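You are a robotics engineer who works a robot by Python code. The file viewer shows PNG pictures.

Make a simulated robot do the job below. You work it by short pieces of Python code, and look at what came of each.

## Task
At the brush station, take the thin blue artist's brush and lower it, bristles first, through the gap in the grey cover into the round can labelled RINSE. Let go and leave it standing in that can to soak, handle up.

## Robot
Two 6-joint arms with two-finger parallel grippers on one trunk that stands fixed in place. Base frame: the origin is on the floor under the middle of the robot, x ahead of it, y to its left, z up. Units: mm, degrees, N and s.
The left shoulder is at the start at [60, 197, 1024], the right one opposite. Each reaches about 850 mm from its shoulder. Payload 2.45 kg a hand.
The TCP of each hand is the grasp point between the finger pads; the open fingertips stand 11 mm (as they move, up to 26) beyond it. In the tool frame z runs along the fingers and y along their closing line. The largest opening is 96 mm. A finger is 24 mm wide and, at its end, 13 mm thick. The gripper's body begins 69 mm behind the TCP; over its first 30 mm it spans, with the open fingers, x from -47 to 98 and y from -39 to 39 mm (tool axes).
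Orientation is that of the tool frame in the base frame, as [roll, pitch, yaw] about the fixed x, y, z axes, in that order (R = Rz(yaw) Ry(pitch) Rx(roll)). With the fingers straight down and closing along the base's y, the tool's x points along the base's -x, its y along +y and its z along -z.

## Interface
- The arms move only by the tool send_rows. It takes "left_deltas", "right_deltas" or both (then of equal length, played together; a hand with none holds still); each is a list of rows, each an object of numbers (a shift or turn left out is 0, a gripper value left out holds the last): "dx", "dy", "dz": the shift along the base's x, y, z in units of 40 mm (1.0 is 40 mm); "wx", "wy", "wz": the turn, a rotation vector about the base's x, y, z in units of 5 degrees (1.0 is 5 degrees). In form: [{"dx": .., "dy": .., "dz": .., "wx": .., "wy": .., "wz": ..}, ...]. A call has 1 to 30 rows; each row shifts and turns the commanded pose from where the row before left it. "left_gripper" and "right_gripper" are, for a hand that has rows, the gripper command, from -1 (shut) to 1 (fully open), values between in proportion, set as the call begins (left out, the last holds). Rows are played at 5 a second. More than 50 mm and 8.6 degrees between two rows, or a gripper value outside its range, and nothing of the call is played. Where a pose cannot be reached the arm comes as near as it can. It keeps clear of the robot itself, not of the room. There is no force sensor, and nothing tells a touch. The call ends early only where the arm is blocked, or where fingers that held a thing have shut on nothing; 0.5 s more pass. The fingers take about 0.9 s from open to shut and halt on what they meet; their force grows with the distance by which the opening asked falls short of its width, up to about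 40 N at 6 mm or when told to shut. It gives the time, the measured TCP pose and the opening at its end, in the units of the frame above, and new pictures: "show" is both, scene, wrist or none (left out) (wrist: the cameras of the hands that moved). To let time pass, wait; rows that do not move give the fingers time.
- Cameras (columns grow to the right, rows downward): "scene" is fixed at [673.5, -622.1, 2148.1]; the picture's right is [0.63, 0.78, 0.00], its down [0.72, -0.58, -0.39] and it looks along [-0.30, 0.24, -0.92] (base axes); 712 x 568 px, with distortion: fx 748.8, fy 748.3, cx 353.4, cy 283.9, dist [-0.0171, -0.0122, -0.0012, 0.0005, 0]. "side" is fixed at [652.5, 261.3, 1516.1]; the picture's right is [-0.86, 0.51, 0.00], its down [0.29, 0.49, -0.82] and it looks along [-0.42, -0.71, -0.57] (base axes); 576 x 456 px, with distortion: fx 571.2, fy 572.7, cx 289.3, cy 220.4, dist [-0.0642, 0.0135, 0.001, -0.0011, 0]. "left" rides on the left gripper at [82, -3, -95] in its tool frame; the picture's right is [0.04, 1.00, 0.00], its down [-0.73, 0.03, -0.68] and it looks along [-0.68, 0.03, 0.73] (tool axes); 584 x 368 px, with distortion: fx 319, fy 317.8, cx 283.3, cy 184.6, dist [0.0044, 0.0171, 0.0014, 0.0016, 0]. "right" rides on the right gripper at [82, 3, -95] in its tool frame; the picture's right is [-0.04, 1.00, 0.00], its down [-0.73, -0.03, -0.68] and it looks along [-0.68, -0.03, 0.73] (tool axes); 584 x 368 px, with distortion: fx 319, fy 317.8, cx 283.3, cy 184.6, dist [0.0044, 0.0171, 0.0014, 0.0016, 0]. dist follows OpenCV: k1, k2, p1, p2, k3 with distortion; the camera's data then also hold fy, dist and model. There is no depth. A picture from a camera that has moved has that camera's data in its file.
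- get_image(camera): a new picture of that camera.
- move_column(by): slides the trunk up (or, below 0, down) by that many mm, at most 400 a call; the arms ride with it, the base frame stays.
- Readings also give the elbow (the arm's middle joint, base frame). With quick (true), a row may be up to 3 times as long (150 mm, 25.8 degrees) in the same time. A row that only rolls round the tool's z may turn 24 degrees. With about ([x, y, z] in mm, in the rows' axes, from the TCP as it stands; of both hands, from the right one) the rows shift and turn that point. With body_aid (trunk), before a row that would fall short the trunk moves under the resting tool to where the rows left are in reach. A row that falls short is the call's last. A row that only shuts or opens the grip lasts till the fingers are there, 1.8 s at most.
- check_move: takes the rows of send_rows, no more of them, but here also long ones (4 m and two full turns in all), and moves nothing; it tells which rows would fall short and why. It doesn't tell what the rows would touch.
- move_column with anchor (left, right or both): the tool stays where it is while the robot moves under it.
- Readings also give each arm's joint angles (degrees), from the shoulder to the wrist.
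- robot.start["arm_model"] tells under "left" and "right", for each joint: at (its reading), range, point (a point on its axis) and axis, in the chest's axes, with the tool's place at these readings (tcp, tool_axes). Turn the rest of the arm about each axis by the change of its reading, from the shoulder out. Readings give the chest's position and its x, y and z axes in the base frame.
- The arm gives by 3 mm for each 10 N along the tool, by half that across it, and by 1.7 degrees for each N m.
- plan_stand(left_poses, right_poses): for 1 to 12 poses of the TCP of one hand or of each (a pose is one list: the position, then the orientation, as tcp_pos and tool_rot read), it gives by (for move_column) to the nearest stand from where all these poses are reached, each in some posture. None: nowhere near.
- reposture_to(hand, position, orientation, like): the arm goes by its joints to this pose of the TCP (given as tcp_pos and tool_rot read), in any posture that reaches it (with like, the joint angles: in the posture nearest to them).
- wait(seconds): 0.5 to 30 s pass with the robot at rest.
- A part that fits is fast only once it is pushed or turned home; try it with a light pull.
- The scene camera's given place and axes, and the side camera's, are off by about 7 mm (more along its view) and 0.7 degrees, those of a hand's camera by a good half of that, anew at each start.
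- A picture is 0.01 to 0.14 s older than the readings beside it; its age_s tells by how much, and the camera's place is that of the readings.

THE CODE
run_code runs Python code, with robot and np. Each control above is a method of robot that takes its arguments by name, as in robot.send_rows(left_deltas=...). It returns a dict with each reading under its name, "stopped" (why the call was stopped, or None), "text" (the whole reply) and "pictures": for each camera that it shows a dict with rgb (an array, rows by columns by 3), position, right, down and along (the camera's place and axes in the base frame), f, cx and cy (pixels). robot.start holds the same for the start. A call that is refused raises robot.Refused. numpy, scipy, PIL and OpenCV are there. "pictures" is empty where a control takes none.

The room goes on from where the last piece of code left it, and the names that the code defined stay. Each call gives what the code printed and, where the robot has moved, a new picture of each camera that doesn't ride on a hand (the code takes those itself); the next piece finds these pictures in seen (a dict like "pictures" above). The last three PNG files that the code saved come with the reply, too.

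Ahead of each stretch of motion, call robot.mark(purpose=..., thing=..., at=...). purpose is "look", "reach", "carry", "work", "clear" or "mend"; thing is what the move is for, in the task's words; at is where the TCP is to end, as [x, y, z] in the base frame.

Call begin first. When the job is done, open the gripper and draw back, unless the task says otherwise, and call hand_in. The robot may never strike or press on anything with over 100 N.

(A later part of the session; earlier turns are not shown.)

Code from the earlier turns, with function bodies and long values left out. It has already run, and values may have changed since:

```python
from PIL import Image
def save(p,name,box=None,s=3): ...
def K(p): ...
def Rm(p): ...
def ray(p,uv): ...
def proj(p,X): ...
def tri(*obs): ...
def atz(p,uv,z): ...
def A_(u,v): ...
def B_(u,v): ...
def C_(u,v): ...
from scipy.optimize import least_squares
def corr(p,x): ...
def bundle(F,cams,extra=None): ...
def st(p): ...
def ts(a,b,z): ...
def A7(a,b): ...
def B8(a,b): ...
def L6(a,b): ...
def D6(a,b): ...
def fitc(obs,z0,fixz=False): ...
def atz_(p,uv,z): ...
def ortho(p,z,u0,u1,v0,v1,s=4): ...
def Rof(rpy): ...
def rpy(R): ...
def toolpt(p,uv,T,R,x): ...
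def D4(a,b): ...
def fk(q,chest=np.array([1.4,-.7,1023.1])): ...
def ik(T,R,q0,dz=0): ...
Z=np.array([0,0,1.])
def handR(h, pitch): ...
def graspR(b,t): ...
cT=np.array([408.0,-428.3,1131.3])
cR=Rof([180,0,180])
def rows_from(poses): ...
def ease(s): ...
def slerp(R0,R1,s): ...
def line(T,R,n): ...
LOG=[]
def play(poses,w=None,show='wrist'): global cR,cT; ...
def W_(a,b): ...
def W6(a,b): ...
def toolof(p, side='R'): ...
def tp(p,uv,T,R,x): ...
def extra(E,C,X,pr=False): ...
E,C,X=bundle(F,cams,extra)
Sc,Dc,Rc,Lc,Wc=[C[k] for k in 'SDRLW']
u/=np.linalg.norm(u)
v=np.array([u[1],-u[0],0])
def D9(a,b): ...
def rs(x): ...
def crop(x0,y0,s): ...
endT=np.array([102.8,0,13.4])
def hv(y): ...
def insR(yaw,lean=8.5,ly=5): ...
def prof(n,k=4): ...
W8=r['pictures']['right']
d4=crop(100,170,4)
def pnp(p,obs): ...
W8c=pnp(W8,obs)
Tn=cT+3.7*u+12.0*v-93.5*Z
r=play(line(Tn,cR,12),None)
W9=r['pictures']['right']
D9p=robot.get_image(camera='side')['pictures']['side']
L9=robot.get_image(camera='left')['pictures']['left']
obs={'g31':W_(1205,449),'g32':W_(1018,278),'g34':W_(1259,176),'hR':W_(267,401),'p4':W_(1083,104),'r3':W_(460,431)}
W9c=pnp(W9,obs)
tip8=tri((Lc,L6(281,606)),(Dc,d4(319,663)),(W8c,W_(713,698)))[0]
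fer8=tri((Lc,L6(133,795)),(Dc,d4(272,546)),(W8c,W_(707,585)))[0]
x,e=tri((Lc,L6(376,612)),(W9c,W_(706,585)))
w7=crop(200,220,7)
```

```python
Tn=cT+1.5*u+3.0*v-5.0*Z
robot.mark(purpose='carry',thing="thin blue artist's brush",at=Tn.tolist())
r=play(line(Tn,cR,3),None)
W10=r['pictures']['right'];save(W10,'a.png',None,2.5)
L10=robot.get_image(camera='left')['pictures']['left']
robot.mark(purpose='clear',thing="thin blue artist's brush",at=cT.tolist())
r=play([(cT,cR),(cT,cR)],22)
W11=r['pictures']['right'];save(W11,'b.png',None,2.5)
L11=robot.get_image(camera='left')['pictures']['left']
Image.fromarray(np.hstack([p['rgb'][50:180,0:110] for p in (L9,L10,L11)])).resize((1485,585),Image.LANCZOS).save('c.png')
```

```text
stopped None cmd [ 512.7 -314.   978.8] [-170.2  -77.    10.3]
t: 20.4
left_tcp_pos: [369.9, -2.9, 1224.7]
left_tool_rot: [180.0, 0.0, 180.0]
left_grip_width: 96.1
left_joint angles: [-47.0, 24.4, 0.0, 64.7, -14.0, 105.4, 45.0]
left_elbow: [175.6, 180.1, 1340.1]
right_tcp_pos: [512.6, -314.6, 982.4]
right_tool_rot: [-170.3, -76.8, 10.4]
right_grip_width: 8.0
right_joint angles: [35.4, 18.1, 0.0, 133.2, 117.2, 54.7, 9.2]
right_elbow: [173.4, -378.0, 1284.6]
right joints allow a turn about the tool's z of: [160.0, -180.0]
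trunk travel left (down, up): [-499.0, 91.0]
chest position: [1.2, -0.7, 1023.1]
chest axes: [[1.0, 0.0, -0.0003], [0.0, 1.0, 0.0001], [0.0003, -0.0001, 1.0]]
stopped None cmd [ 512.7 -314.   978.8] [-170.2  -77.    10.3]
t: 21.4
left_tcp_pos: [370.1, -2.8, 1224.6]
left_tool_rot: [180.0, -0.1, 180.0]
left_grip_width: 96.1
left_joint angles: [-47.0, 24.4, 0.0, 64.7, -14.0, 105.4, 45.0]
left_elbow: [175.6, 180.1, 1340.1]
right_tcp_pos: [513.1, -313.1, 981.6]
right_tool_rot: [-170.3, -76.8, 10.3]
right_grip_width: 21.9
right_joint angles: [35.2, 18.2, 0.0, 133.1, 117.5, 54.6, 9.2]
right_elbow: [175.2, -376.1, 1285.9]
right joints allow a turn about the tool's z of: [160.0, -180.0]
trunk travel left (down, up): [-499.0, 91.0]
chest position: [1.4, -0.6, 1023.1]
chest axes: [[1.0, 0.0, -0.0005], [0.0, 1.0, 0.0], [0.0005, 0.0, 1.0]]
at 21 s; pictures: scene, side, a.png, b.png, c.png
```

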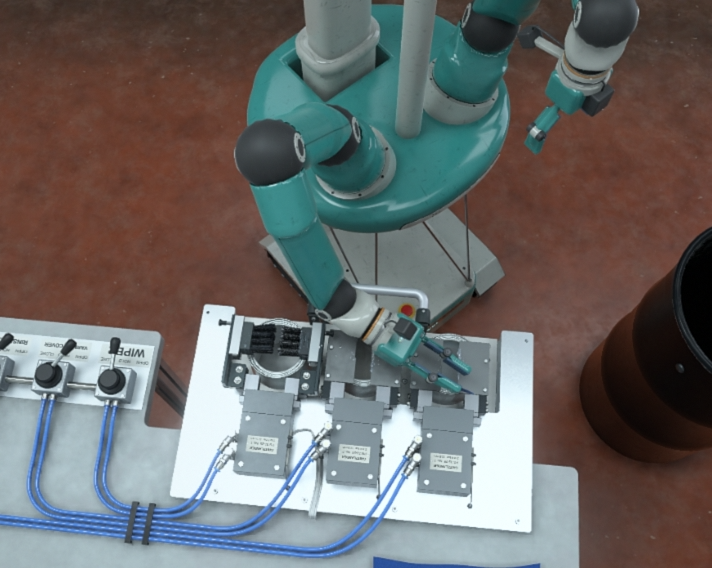

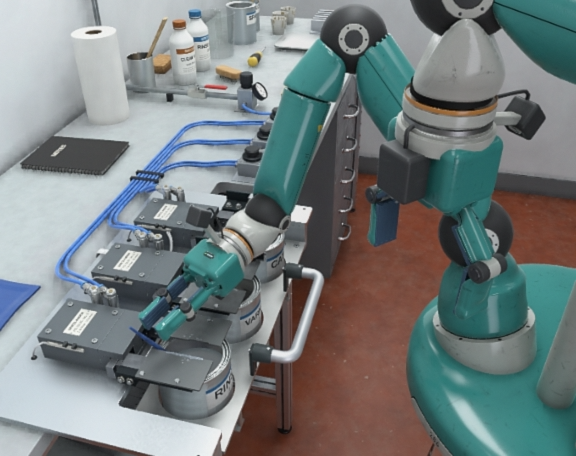

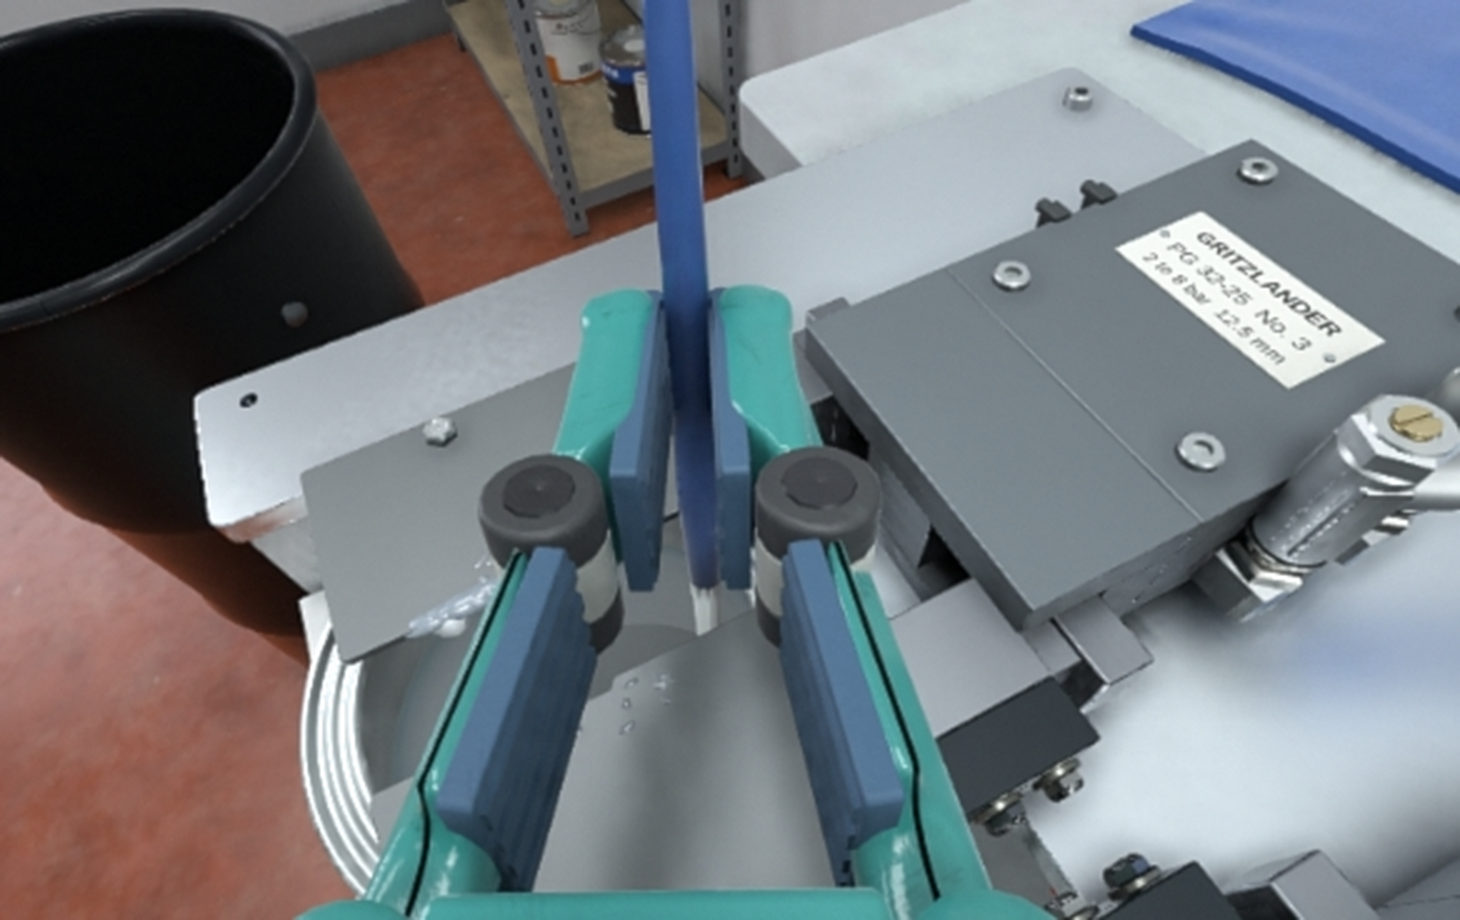

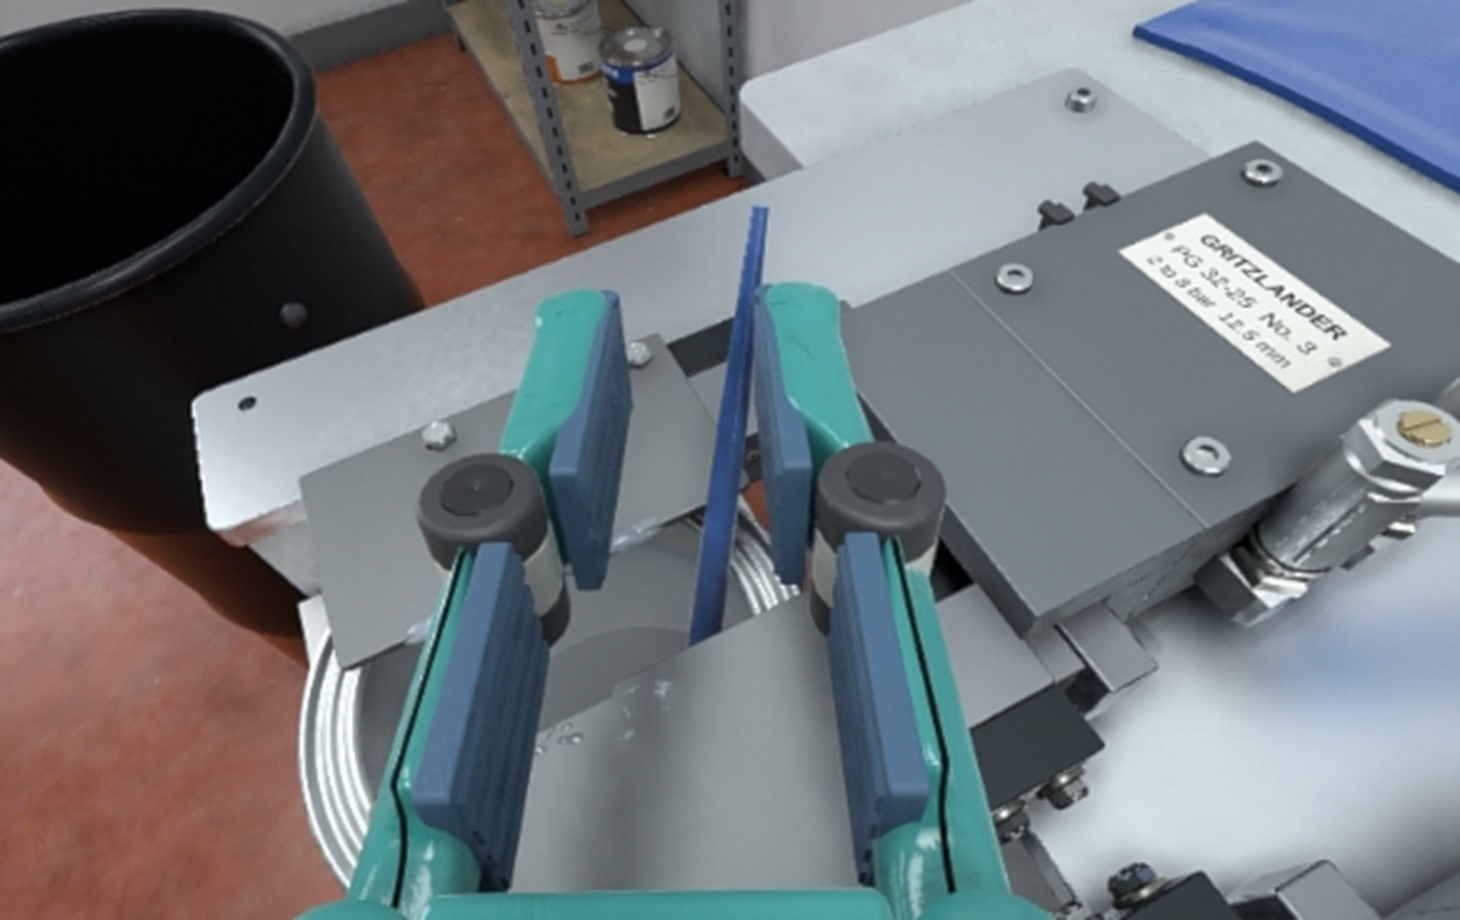

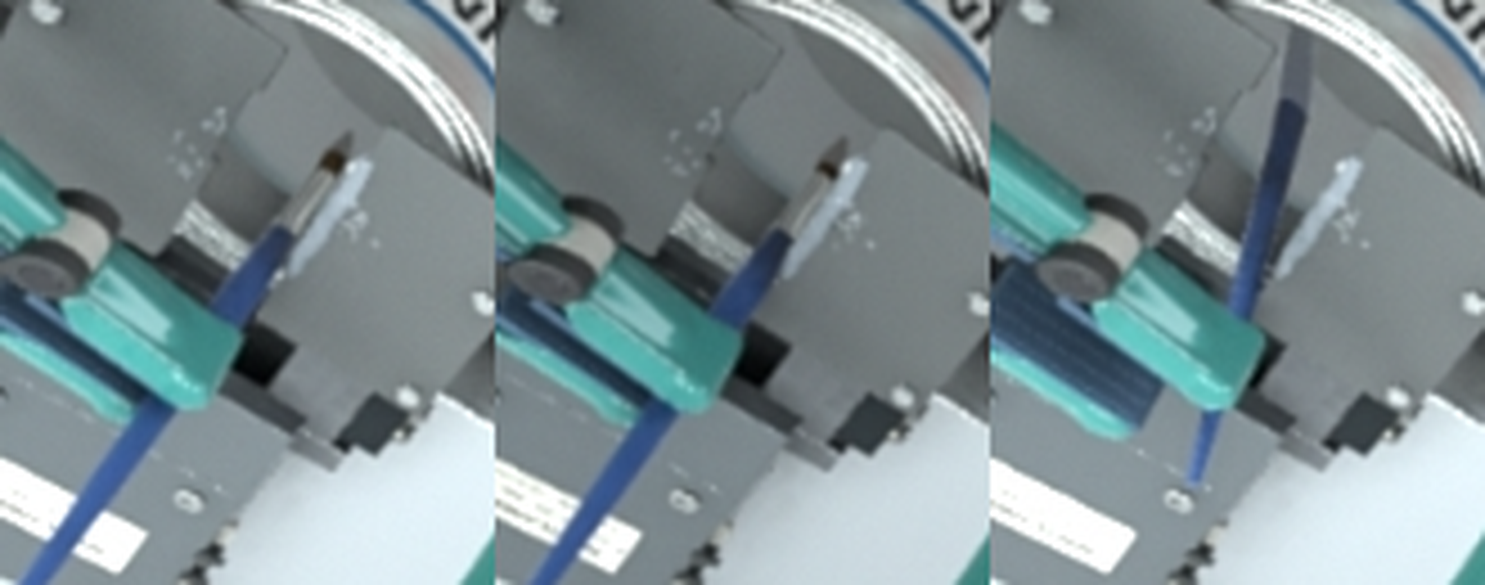

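```python
D11=robot.get_image(camera='side')['pictures']['side'];S11=robot.get_image(camera='scene')['pictures']['scene']
W11=robot.get_image(camera='right')['pictures']['right'];L11=robot.get_image(camera='left')['pictures']['left']
obs={'g31':W_(1205,455),'g32':W_(1014,277),'g34':W_(1262,172),'hR':W_(247,403),'p4':W_(1081,98),'r3':W_(438,434),'r4':W_(637,353)}
W11c=pnp(W11,obs)
l45=lambda a,b:((a-990+.5)/4.5-.5,50+(b+.5)/4.5-.5)
e_,er=tri((Lc,l45(1195,485)),(W11c,W_(761,207)));print('end',st(e_),er)
def plane(p,a,b):
    o,d1=ray(p,a);_,d2=ray(p,b);n=np.cross(d1,d2);return n/np.linalg.norm(n)
d=np.cross(plane(Lc,l45(1195,485),l45(1297,60)),plane(W11c,W_(761,207),W_(706,635)));d/=np.linalg.norm(d);d*=np.sign(d[2])
print('tilt',np.degrees(np.arccos(d[2])),'tip',st(e_-223.5*d))
for z in (934,920,880): print(z,st(e_+d*(z-e_[2])/d[2]),(e_[2]-z)/d[2])
save(D11,'a.png',(100,270,260,430),7);save(L11,'b.png',(0,0,180,180),6);save(S11,'c.png',(400,320,510,420),9)
print('floor?');fitc([(W8c,w7(*q)) for q in [(225,720),(250,610),(330,475),(440,405),(560,385),(680,408),(765,465)]]+[(Lc,L6(*q)) for q in [(410,350),(450,420),(505,465)]],830)
```

```text
[-3.58  1.76 -2.12 -0.66  0.14  0.08] [-0.4 -0.   0.5  0.1 -0.1 -0.8 -0.1 -0.   0.4  0.8 -0.   0.3 -0.1 -0.1]
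end [462.8 126.2 987.7] [0.1, 0.1]
tilt 31.494057557098 tip [379.7  44.1 797.1]
934 [439.4 103.1 934. ] 62.976845043124236
920 [433.3  97.  920. ] 79.395389374665
880 [415.9  79.8 880. ] 126.30551603621001
floor?
[429.7  59.2 828.4  46.6] [ 0.5 -0.2  0.3 -0.3 -0.7  0.1  0.4 -1.2  1.   0.1]
at 21 s; pictures: a.png, b.png, c.png
```

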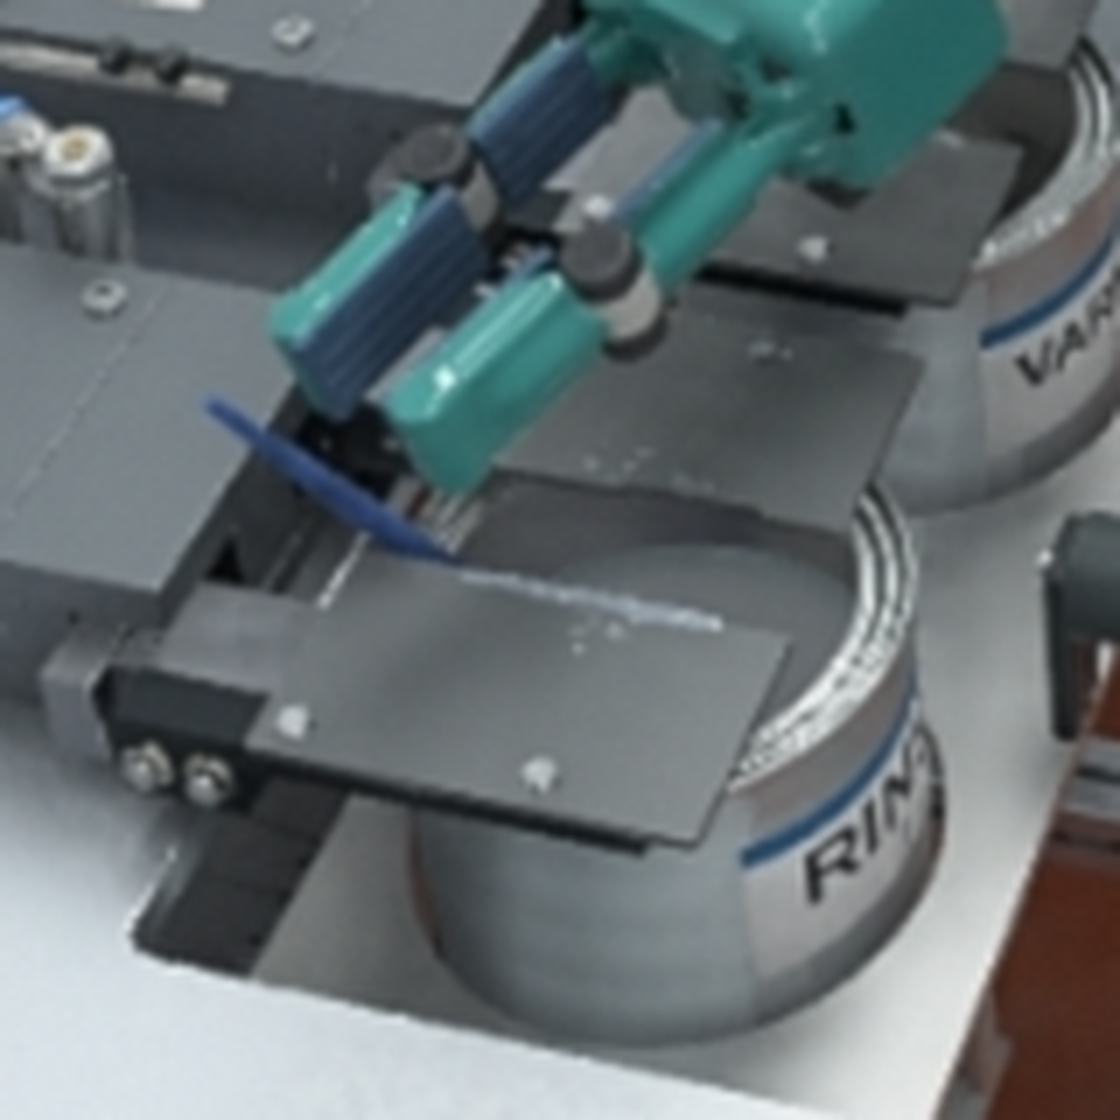

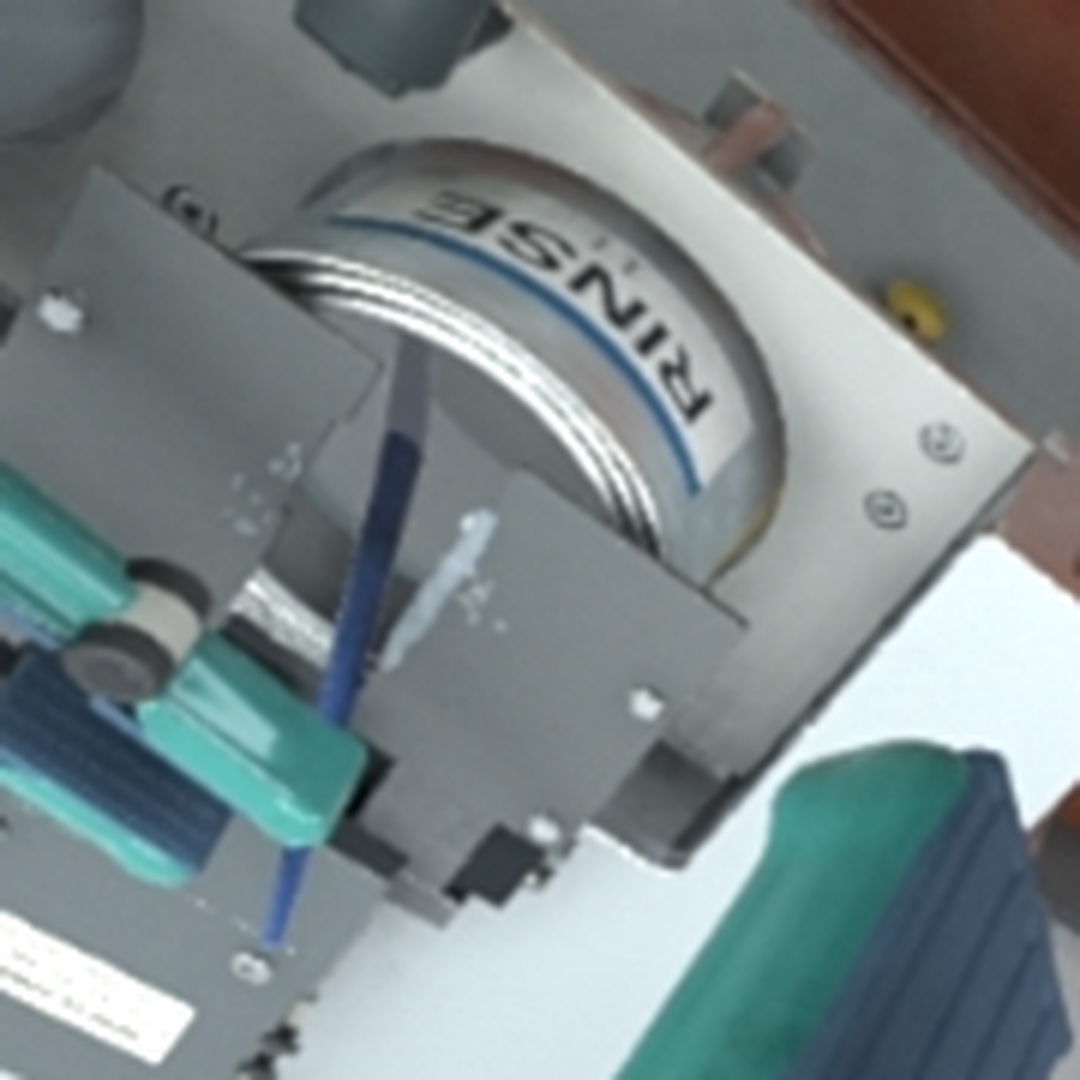

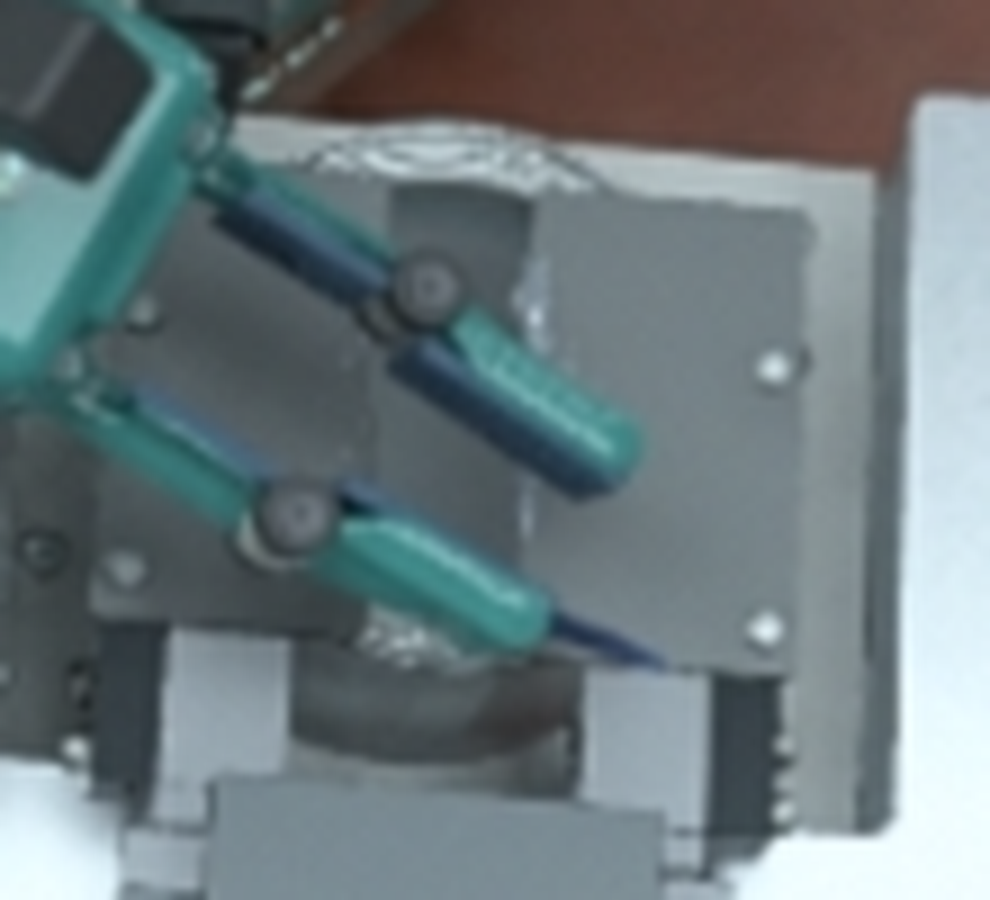

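```python
Tn=cT-45*hv(20)+110*Z
ps=line(Tn,cR,8)
print(robot.check_move(right_deltas=rows_from(ps))['text'])
robot.mark(purpose='clear',thing="thin blue artist's brush",at=Tn.tolist())
r=play(ps,96)
robot.wait(seconds=1.5)
W12=robot.get_image(camera='right')['pictures']['right'];L12=robot.get_image(camera='left')['pictures']['left'];D12=robot.get_image(camera='side')['pictures']['side']
save(W12,'a.png',None,2);save(L12,'b.png',(0,0,180,180),6);save(D12,'c.png',(100,270,260,430),6)
```

```text
every row is in reach
stopped None cmd [ 470.5 -329.4 1088.8] [-170.2  -77.    10.3]
t: 23.3
left_tcp_pos: [369.9, -2.8, 1224.7]
left_tool_rot: [180.0, -0.1, 180.0]
left_grip_width: 96.1
left_joint angles: [-47.0, 24.4, 0.0, 64.7, -14.0, 105.4, 45.0]
left_elbow: [177.0, 180.5, 1340.2]
right_tcp_pos: [470.5, -329.6, 1090.0]
right_tool_rot: [-170.2, -76.5, 10.1]
right_grip_width: 96.0
right_joint angles: [36.5, -3.3, 0.0, 133.0, 99.7, 48.2, 35.8]
right_elbow: [73.3, -323.0, 1336.0]
right joints allow a turn about the tool's z of: [130.0, -200.0]
trunk travel left (down, up): [-499.0, 91.0]
chest position: [1.2, -0.6, 1023.1]
chest axes: [[1.0, 0.0, -0.0003], [0.0, 1.0, 0.0], [0.0003, 0.0, 1.0]]
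at 25 s; pictures: scene, side, a.png, b.png, c.png
```

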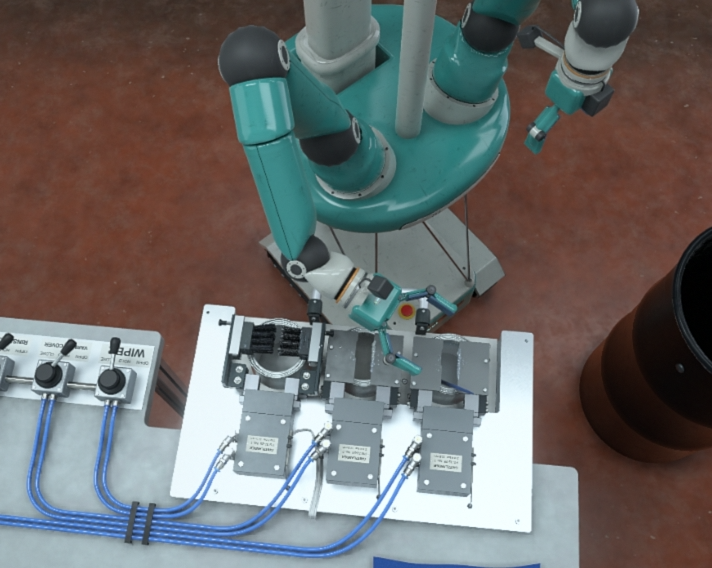

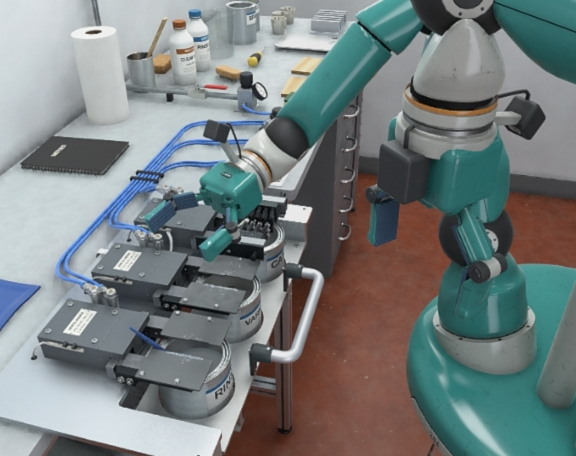

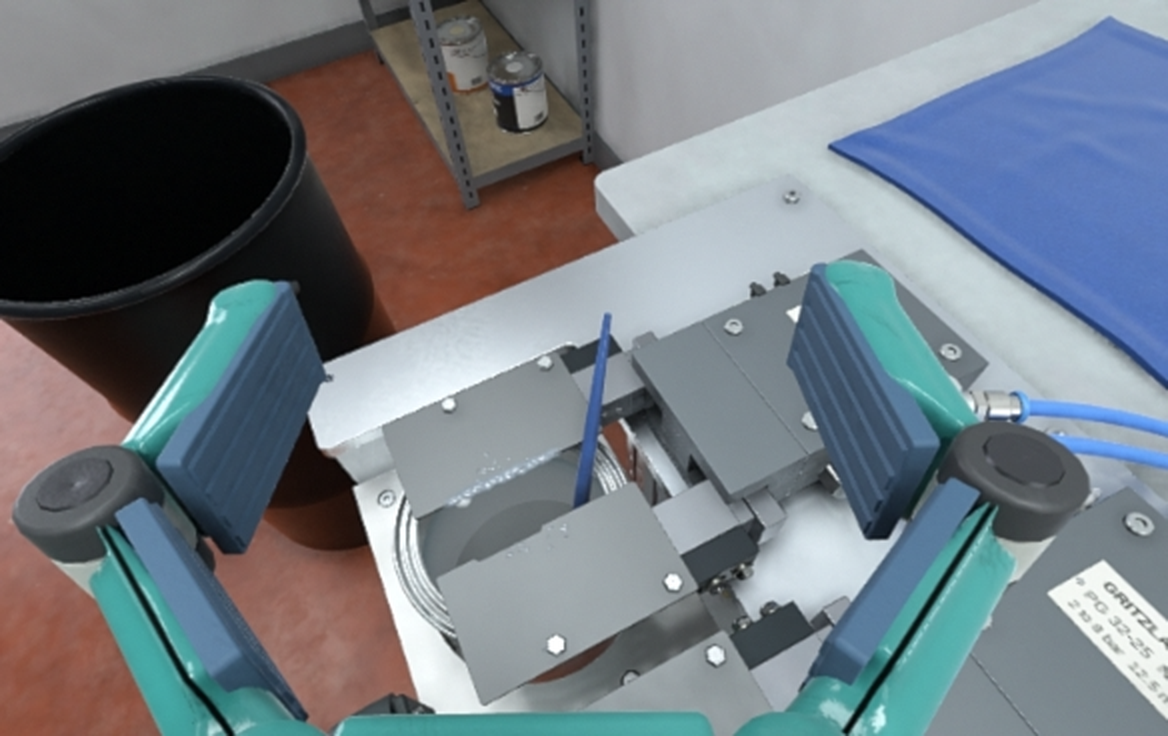

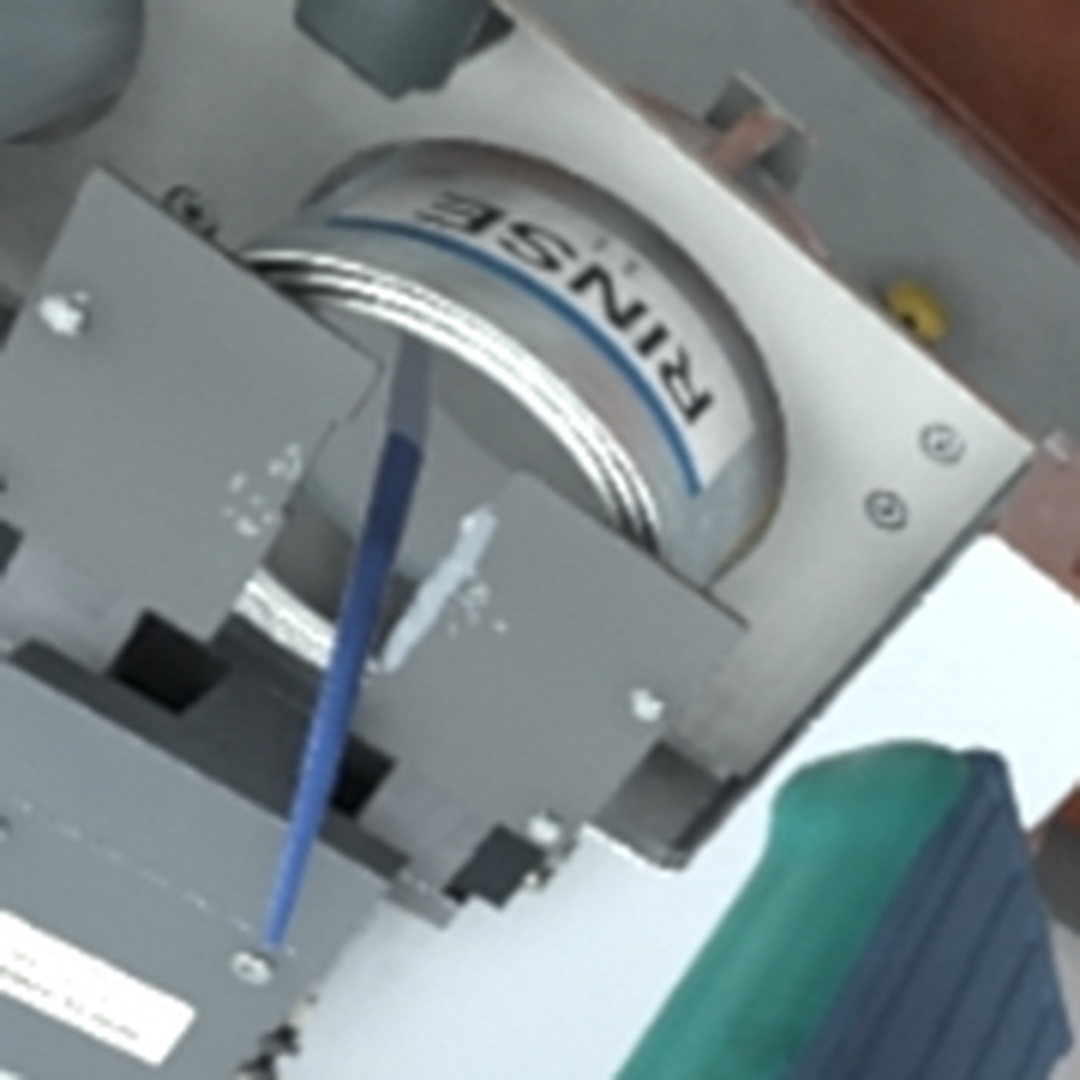

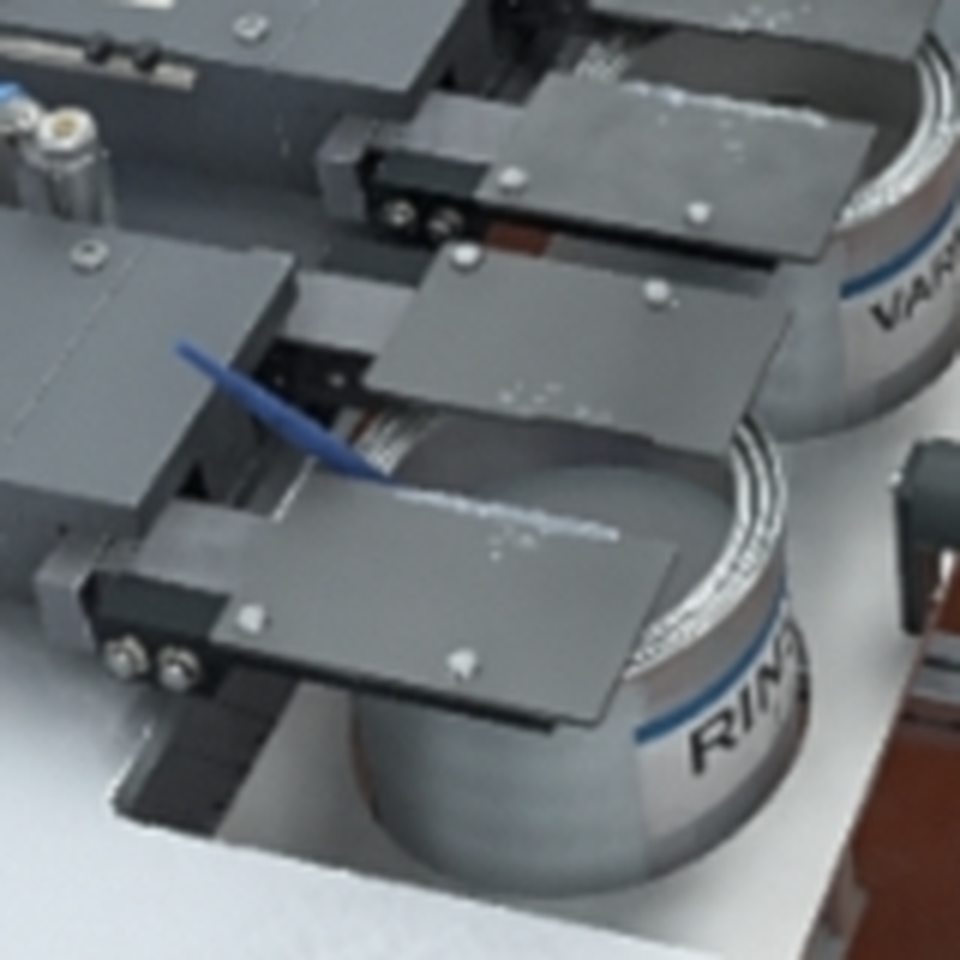

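Request:
hand_in()

```text
Handed in.
```

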